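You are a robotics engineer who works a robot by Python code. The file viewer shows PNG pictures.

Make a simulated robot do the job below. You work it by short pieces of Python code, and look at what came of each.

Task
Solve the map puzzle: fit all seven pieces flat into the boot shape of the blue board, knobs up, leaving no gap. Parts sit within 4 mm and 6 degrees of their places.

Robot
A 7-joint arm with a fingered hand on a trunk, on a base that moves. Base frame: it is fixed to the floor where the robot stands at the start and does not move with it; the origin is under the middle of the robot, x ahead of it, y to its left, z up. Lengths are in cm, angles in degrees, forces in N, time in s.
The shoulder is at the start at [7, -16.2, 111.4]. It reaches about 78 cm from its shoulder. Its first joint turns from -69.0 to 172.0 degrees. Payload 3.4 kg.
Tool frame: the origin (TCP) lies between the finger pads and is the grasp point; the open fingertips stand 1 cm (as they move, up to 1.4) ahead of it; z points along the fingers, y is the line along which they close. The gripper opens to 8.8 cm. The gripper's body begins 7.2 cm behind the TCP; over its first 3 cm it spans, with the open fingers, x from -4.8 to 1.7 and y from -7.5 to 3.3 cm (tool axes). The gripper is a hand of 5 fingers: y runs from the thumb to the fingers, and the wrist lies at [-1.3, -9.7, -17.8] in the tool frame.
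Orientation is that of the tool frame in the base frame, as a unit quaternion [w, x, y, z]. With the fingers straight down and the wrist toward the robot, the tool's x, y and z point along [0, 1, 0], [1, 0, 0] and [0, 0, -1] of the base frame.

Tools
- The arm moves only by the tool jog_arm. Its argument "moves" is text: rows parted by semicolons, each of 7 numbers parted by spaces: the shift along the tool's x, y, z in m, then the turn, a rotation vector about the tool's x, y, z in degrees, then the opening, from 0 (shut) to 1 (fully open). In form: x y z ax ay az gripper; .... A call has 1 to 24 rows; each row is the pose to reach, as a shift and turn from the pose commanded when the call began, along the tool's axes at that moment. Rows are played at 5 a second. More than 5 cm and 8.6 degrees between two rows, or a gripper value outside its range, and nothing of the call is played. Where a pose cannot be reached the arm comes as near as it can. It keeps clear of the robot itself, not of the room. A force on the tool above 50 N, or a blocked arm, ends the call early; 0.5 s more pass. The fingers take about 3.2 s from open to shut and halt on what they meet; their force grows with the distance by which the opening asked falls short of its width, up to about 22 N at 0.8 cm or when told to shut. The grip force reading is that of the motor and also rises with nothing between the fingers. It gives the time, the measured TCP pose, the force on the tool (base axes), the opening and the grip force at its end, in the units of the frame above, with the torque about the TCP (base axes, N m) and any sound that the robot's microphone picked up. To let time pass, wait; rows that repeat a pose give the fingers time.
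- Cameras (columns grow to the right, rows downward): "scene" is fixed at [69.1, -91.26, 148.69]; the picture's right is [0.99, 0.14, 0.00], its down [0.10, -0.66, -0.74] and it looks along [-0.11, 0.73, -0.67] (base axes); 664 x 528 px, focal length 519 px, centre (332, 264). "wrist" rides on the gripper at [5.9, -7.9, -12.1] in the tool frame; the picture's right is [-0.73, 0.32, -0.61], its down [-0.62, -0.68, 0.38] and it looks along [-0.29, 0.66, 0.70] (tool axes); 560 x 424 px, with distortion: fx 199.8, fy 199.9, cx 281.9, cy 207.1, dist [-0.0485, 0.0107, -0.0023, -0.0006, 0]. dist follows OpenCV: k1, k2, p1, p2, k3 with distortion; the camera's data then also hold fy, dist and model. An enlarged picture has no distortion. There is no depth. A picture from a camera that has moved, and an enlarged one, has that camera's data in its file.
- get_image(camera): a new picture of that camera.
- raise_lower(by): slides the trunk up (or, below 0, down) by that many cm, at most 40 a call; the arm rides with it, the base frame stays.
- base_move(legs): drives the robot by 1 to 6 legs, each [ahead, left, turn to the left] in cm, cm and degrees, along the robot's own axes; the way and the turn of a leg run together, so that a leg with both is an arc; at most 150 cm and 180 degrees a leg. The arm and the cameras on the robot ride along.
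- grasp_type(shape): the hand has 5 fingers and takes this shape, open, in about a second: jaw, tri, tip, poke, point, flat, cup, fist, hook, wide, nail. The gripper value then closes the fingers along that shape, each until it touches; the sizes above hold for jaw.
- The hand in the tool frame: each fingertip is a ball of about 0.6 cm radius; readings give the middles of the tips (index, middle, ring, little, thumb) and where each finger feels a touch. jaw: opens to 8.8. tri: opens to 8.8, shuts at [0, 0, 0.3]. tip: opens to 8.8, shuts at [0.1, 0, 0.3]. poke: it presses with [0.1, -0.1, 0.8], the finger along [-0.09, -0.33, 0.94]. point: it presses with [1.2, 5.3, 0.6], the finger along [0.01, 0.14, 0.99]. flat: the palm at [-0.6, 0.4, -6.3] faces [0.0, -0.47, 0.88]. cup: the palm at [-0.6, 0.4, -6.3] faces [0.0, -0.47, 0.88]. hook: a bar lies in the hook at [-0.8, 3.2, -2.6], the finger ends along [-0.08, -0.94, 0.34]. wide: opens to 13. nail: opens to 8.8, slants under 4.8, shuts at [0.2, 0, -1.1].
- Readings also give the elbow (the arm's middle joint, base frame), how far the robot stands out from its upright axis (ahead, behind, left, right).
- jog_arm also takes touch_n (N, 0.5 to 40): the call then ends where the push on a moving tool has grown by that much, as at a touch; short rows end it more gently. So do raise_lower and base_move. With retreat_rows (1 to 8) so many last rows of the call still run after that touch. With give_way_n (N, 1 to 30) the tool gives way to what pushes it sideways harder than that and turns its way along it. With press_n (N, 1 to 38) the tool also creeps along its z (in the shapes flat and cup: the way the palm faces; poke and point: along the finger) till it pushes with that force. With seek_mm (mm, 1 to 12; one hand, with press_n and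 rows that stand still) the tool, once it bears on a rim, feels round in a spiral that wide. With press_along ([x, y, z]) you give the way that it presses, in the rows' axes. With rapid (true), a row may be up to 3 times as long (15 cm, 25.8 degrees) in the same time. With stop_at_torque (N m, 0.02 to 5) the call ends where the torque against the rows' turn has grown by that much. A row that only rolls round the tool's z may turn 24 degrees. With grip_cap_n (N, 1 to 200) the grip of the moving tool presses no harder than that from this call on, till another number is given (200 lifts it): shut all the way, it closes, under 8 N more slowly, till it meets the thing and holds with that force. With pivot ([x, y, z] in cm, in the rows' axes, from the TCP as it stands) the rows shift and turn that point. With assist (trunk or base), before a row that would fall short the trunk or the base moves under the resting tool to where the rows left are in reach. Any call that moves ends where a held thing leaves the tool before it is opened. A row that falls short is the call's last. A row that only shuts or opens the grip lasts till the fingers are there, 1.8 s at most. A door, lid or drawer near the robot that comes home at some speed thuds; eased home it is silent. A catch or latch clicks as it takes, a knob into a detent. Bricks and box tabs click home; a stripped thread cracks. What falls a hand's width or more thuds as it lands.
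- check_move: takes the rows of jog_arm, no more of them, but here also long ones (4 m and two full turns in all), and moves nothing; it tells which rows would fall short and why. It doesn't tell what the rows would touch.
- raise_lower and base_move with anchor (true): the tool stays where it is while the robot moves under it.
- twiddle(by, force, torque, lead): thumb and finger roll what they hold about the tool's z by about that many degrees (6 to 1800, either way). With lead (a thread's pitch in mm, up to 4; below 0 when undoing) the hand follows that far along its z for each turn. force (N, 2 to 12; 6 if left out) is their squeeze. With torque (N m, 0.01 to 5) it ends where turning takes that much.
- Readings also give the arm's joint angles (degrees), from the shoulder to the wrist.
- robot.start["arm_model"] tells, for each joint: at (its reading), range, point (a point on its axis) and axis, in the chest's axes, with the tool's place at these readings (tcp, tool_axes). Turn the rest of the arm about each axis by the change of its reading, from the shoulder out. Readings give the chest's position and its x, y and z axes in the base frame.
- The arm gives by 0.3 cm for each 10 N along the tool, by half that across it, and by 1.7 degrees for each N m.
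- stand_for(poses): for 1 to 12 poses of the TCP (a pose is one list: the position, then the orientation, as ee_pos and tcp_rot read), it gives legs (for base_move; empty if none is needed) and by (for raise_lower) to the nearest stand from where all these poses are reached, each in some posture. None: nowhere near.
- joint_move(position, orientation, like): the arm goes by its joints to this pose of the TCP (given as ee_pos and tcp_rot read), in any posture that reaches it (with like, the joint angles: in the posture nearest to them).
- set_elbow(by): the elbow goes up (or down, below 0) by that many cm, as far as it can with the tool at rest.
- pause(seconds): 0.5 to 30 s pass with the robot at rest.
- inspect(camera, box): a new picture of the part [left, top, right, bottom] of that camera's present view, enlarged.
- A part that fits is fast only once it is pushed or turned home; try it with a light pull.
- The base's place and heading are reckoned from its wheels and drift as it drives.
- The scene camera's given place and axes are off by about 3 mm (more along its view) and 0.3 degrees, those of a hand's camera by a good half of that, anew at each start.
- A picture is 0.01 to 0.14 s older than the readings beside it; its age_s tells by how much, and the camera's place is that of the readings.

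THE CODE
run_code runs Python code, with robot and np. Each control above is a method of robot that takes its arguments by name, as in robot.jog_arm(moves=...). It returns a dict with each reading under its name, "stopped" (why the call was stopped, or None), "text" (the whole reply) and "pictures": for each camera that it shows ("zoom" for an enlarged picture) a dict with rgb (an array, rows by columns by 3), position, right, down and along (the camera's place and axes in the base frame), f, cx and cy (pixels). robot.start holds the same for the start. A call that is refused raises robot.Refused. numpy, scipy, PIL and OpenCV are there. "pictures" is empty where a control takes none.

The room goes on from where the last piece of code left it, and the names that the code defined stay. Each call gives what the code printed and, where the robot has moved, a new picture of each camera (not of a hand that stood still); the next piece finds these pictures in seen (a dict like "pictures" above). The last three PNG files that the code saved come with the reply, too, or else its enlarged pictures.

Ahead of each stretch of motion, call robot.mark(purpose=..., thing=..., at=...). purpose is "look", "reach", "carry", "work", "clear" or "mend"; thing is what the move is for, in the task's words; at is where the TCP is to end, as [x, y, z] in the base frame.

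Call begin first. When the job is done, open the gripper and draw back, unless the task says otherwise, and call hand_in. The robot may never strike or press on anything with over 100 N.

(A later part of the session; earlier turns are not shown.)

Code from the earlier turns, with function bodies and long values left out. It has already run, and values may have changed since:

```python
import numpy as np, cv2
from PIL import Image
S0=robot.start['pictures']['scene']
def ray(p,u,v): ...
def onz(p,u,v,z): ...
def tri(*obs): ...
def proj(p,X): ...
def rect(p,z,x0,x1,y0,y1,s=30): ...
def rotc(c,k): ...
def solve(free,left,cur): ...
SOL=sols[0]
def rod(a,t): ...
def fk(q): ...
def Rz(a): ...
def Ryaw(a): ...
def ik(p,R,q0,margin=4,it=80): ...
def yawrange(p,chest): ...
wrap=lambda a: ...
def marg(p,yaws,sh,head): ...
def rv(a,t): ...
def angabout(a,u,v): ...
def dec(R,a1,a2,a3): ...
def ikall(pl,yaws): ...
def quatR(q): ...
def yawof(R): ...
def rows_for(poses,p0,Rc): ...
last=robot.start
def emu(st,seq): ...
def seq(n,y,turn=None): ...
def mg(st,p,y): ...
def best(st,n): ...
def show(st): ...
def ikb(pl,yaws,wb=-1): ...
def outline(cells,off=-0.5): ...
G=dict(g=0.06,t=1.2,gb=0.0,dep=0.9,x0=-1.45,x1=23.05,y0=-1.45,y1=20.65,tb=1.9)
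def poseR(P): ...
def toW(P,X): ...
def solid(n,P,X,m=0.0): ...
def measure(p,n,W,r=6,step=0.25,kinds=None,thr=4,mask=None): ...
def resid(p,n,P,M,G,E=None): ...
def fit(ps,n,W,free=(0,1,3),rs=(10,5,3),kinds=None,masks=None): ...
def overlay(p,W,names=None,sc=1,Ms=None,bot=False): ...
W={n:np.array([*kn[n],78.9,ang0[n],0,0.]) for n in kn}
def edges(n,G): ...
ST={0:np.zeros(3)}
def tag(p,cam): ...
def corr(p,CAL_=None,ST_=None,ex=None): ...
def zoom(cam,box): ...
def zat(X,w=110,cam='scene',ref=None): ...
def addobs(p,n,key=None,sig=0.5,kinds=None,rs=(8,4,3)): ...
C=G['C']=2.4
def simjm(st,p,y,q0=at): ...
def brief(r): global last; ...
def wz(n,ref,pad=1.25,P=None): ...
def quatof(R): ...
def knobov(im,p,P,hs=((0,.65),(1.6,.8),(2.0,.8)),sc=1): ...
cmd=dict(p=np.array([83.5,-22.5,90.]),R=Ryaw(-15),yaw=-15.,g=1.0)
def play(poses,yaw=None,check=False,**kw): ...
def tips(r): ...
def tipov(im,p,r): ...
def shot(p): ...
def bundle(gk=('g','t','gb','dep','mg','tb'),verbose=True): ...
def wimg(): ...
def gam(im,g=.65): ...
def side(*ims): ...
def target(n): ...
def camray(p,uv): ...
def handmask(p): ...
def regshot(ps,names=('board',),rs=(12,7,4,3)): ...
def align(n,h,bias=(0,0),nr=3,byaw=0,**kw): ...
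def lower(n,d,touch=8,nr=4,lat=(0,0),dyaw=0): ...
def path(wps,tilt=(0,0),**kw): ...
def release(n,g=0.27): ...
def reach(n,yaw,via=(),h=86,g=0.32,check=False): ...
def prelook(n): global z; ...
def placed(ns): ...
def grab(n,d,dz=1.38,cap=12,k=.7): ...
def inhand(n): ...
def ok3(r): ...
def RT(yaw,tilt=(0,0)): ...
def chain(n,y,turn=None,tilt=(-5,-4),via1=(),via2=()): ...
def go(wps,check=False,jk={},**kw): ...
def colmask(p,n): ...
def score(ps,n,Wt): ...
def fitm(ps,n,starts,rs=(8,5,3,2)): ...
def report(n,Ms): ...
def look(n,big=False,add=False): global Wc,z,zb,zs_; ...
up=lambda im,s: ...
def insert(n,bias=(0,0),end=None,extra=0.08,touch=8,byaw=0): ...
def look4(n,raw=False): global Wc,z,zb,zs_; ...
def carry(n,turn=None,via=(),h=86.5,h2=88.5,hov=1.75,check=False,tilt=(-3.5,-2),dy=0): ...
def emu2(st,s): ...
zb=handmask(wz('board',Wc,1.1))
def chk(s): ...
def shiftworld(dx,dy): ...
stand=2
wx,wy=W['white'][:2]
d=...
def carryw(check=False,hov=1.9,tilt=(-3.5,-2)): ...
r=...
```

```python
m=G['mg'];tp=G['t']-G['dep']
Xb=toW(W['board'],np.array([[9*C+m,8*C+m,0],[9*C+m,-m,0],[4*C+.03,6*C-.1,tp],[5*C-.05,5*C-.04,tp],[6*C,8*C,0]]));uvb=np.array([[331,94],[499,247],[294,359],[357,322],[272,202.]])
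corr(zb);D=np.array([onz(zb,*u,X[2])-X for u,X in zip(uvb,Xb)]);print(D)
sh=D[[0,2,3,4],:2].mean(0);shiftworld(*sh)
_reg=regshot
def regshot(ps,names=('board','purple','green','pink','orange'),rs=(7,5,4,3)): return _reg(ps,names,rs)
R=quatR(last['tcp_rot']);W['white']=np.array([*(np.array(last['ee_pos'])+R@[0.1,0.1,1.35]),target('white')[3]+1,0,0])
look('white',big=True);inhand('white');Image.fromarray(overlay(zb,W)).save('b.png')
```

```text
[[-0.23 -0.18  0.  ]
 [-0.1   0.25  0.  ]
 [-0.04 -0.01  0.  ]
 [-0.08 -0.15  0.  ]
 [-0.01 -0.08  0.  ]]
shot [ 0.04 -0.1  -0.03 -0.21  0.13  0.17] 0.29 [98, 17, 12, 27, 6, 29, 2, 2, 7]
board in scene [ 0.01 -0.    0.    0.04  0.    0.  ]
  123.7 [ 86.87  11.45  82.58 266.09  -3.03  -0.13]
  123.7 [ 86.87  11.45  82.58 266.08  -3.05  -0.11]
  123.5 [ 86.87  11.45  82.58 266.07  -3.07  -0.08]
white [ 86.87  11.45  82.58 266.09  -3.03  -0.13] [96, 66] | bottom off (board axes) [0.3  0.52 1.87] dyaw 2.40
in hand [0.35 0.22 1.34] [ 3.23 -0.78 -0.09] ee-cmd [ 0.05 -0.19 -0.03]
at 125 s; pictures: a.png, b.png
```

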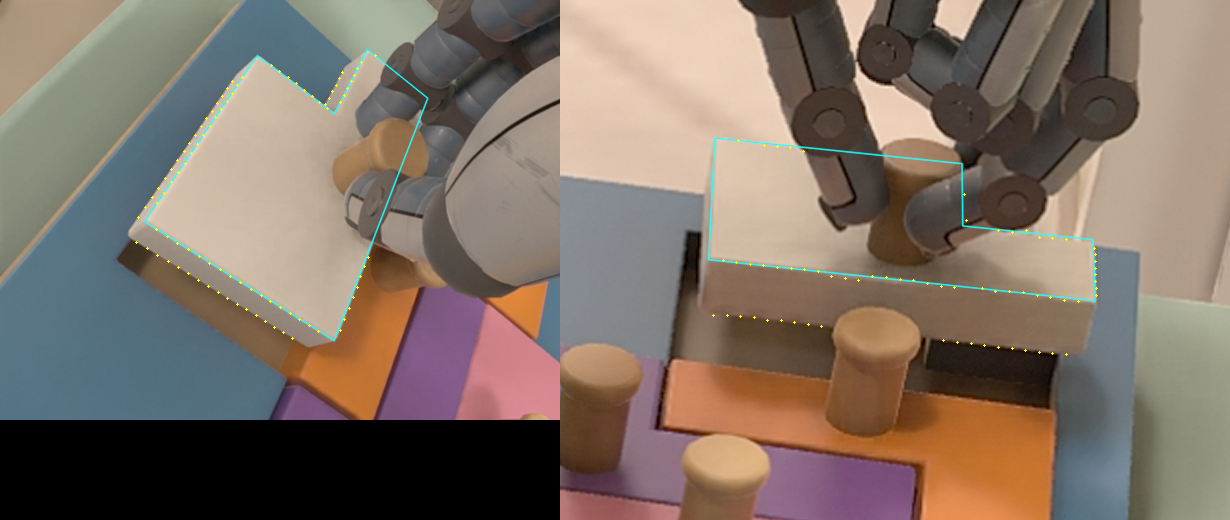

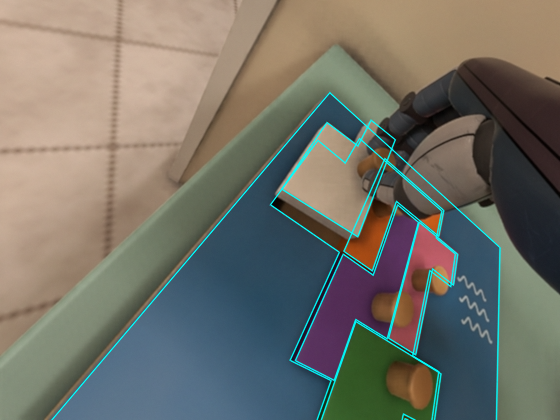

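```python
r=align('white',G['t']+0.16,bias=(0.0,-0.02));print(r['fingertips'],r.get('touch'));look4('white');inhand('white')
```

```text
shift [-0.37 -0.62 -0.6 ] turn [ 3.03  0.07 -2.4 ]
{'stopped': None, 'time': 126.2, 'ee_pos': [86.21, 10.93, 83.37], 'contact_force': [0.6, 0.2, 0.2], 'gripper_width': 0.65, 'grip_force': 12.0, 'joint angles': [68.7, -8.2, -92.6, 53.7, 31.3, -70.8, 87.0]} yaw -6.49 tilt [3.18 0.39]
[[0.74, 0.99, 0.33], [-0.77, 0.69, 0.22], [-2.14, -0.35, -5.55], [-3.12, -0.47, -5.94], [0.08, -0.8, 0.26]] [[0.52, 0.74, 0.29], [-0.35, 0.44, 0.34], None, None, [-0.07, -0.36, 0.27]]
shot [ 0.14 -0.06  0.07 -0.16  0.17  0.07] 0.26 [54, 17, 15, 28, 9, 3]
board in scene [ 0.01 -0.    0.    0.05  0.    0.  ]
score 118.4325671515864 0.3737769465161822
6dof [ 86.51  10.93  82.03 264.11   0.48  -0.33] 124.25400004135626
white [ 86.51  10.93  82.03 264.08   0.     0.  ] [96, 50] | bottom off (board axes) [-0.01  0.02  1.32] dyaw 0.40
in hand [0.02 0.22 1.36] [ 3.12 -0.74  0.  ] ee-cmd [0.08 0.18 0.02]
at 126 s; pictures: scene, wrist, a.png
```

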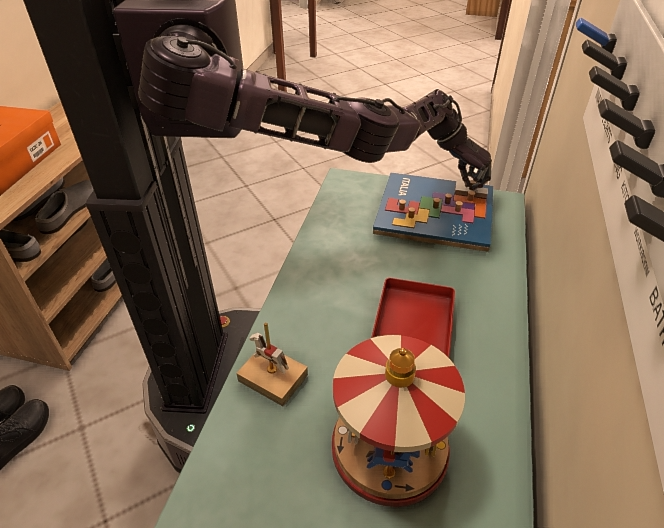

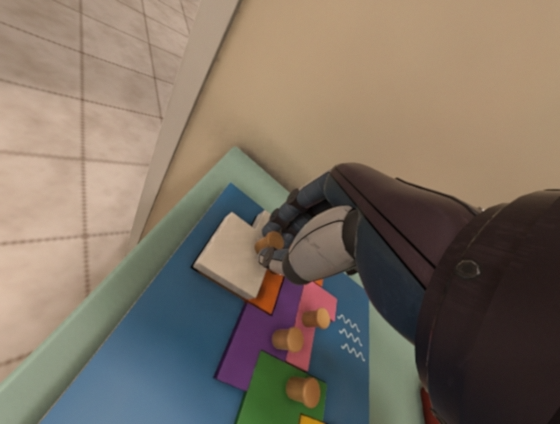

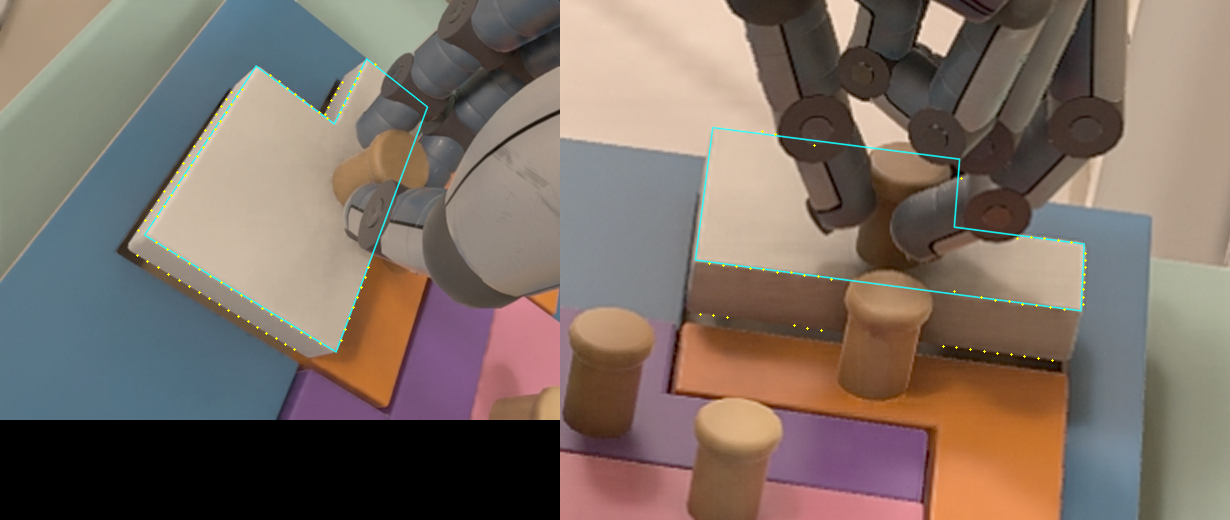

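```python
r=insert('white',bias=(-0.01,-0.025));print(r['fingertips'],r.get('touch'));look4('white',True)
```

```text
shift [-0.01 -0.04 -1.4 ] turn [ 0.   0.  -0.4]
{'stopped': None, 'time': 127.8, 'ee_pos': [86.26, 10.72, 82.16], 'contact_force': [0.3, -0.6, 1.6], 'gripper_width': 0.65, 'grip_force': 12.2, 'joint angles': [67.2, -8.9, -93.0, 51.3, 30.2, -69.0, 87.0]} yaw -6.49 tilt [3.18 0.39]
[[0.73, 1.14, 0.3], [-0.8, 0.66, 0.21], [-2.14, -0.35, -5.55], [-3.12, -0.47, -5.94], [0.08, -0.8, 0.26]] [[0.51, 0.76, 0.28], [-0.45, 0.52, 0.54], None, None, [-0.04, -0.36, 0.17]]
shot [-0.08 -0.07  0.08 -0.06  0.05  0.17] 0.24 [48, 17, 8, 26, 9, 3]
board in scene [0.01 0.01 0.   0.03 0.   0.  ]
score 49.90452661582911 0.21196350934346786
6dof [ 86.51  10.9   80.66 264.03   1.29  -1.3 ] 60.71480253677865
white [ 86.47  10.9   80.71 263.84   0.     0.  ] [50, 18] | bottom off (board axes) [-0.04 -0.02  0.  ] dyaw 0.16
at 128 s; pictures: scene, wrist, a.png
```

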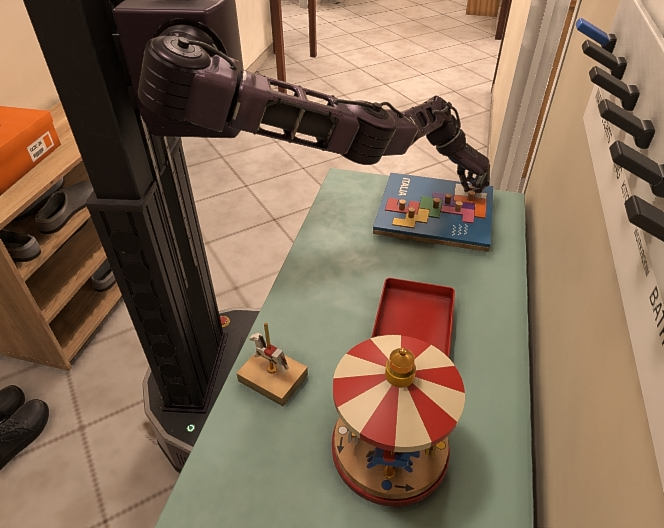

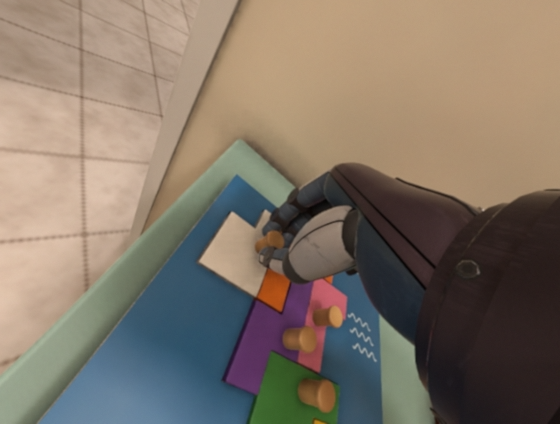

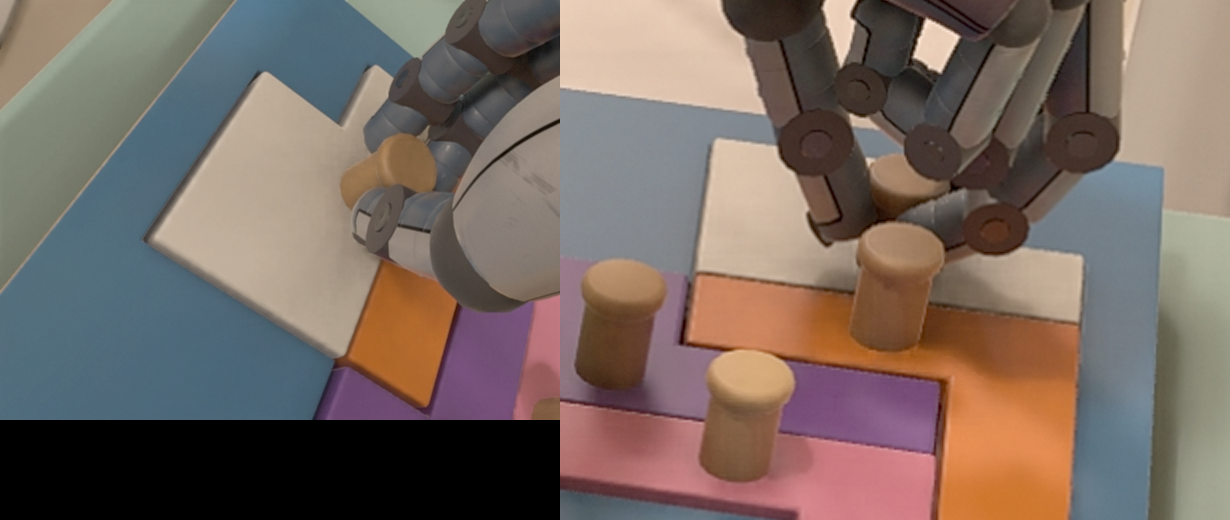

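```python
wp=[[*cmd['p'][:2],89,cmd['yaw']],[78,-4,104,15]]
go(wp,check=True)
release('white',0.3)
robot.mark(purpose='clear',thing='map puzzle',at=[78,-4,104])
r=go(wp,g=1.0,gfrac=(.3,1),rad=2.5,v=2.2)
Wc=wimg();corr(S0);zb=handmask(wz('board',Wc,1.1));zf=zat(toW(W['board'],[10.8,9.6,0])[0],130)
Wt=dict(W);fit([zf],'board',Wt,rs=(4,3),kinds=['otop']);print('board',Wt['board']-W['board'])
for n in SOL:W[n]=target(n)
for n in SOL:
    Ms,e=fit([zf],n,W,rs=(4,3),kinds=['ptop']);T=target(n);print(n,Rz(-W['board'][3])@(W[n]-T)[:3],'%.2f'%(W[n][3]-T[3]),round(e,2),len(Ms[0]))
Image.fromarray(up(zf['rgb'],2)).save('a.png');Image.fromarray(up(zb['rgb'],2)).save('b.png')
Sn=robot.get_image(camera='scene')['pictures']['scene']
Image.fromarray(up(side(S0['rgb'][160:528,200:540],Sn['rgb'][160:528,200:540]),2)).save('c.png')
```

```text
12 rows, w 7.5 every row is in reach
{'stopped': None, 'time': 129.3, 'ee_pos': [86.29, 10.74, 81.96], 'contact_force': [-0.8, 0.0, 0.4], 'gripper_width': 2.71, 'grip_force': 0.2, 'joint angles': [67.1, -9.0, -93.1, 51.2, 30.2, -68.9, 87.0]} yaw -6.41 tilt [3.19 0.39]
[[0.68, 1.92, 0.28], [-0.81, 1.9, 0.41], [-2.11, -0.52, -4.69], [-3.03, -0.68, -5.43], [-0.07, -2.0, 0.16]] None
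{'stopped': None, 'time': 133.8, 'ee_pos': [77.92, -3.99, 104.05], 'contact_force': [-0.2, 0.3, 0.2], 'gripper_width': 8.29, 'grip_force': 0.2, 'joint angles': [112.0, 30.0, -108.9, 115.1, 66.2, -66.5, 82.9]} yaw 14.54 tilt [0.14 0.18]
board [-0.  0.  0.  0.  0.  0.]
red [ 0.02 -0.02  0.  ] 0.04 0.11 60
yellow [ 0.01 -0.03  0.  ] -0.00 0.08 49
green [0.01 0.02 0.  ] -0.47 0.04 24
purple [-0.02 -0.06  0.  ] -0.32 0.04 25
pink [ 0.01 -0.02  0.  ] 0.06 0.08 35
orange [ 0.02 -0.02  0.  ] 0.19 0.08 35
white [-0.02  0.    0.  ] 0.21 0.05 34
at 134 s; pictures: scene, wrist, a.png, b.png, c.png
```

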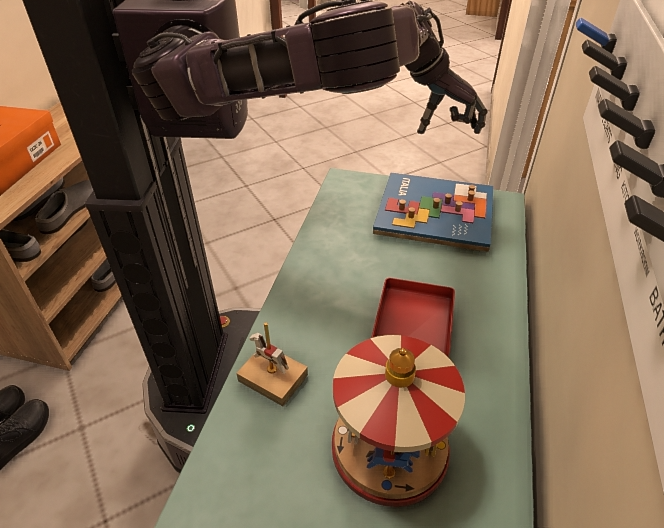

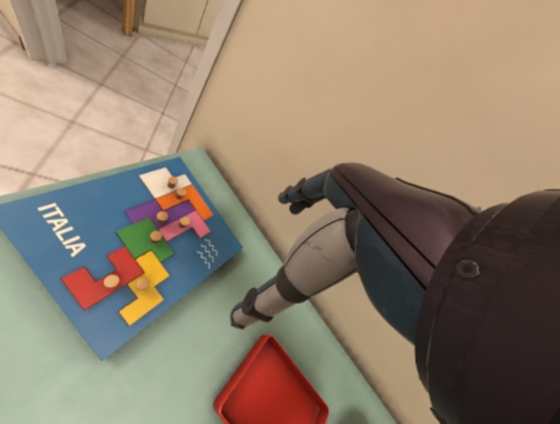

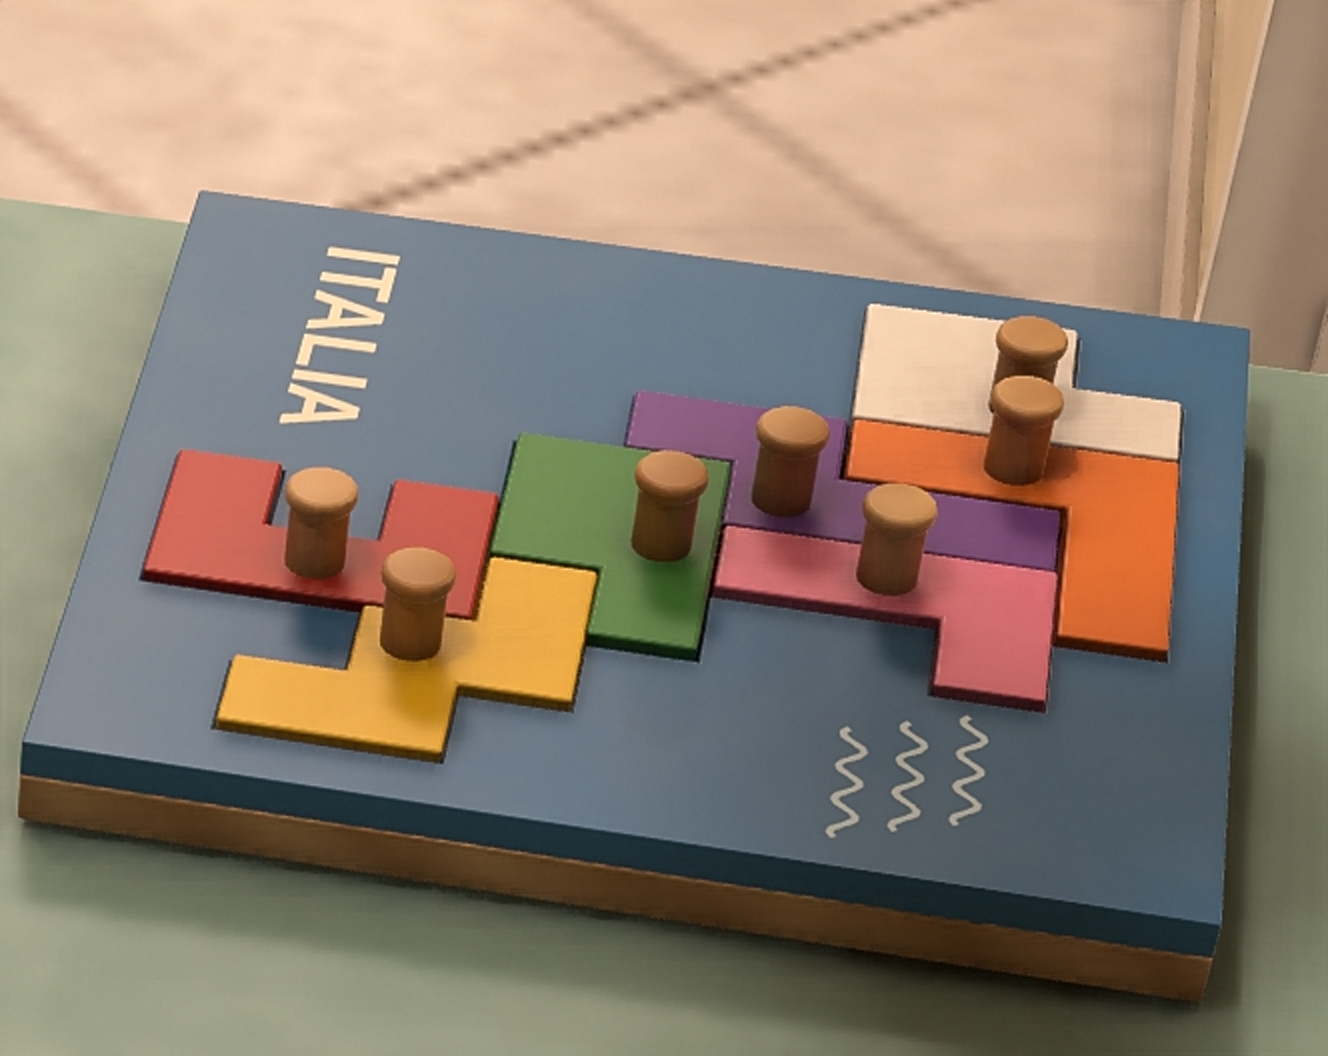

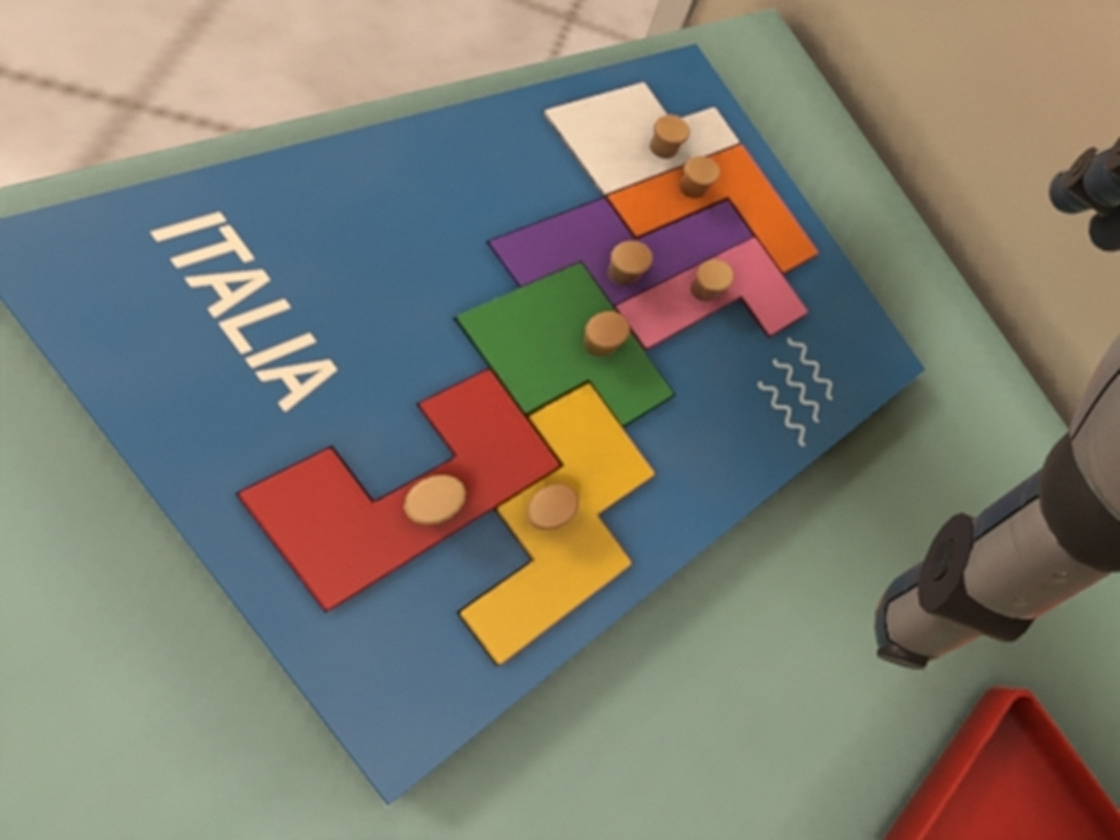

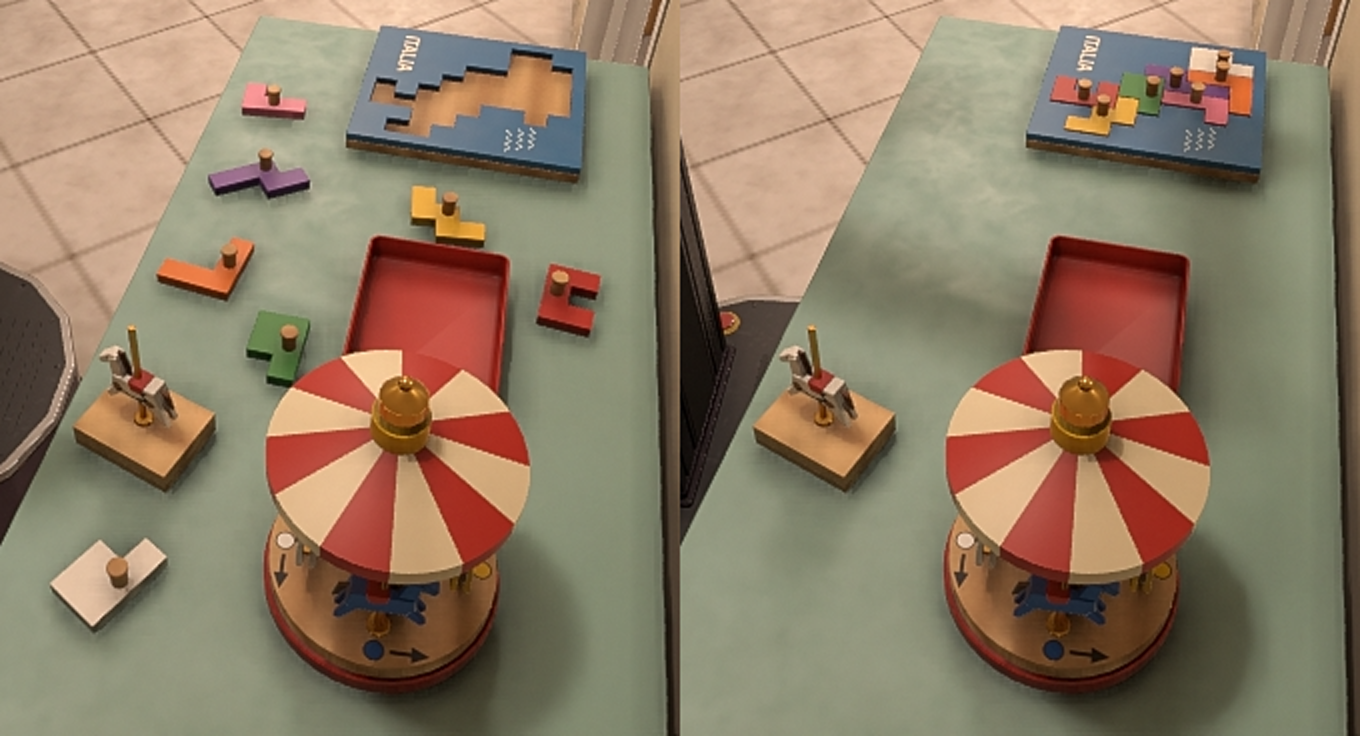

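Request:
hand_in()

```text
Handed in.
```

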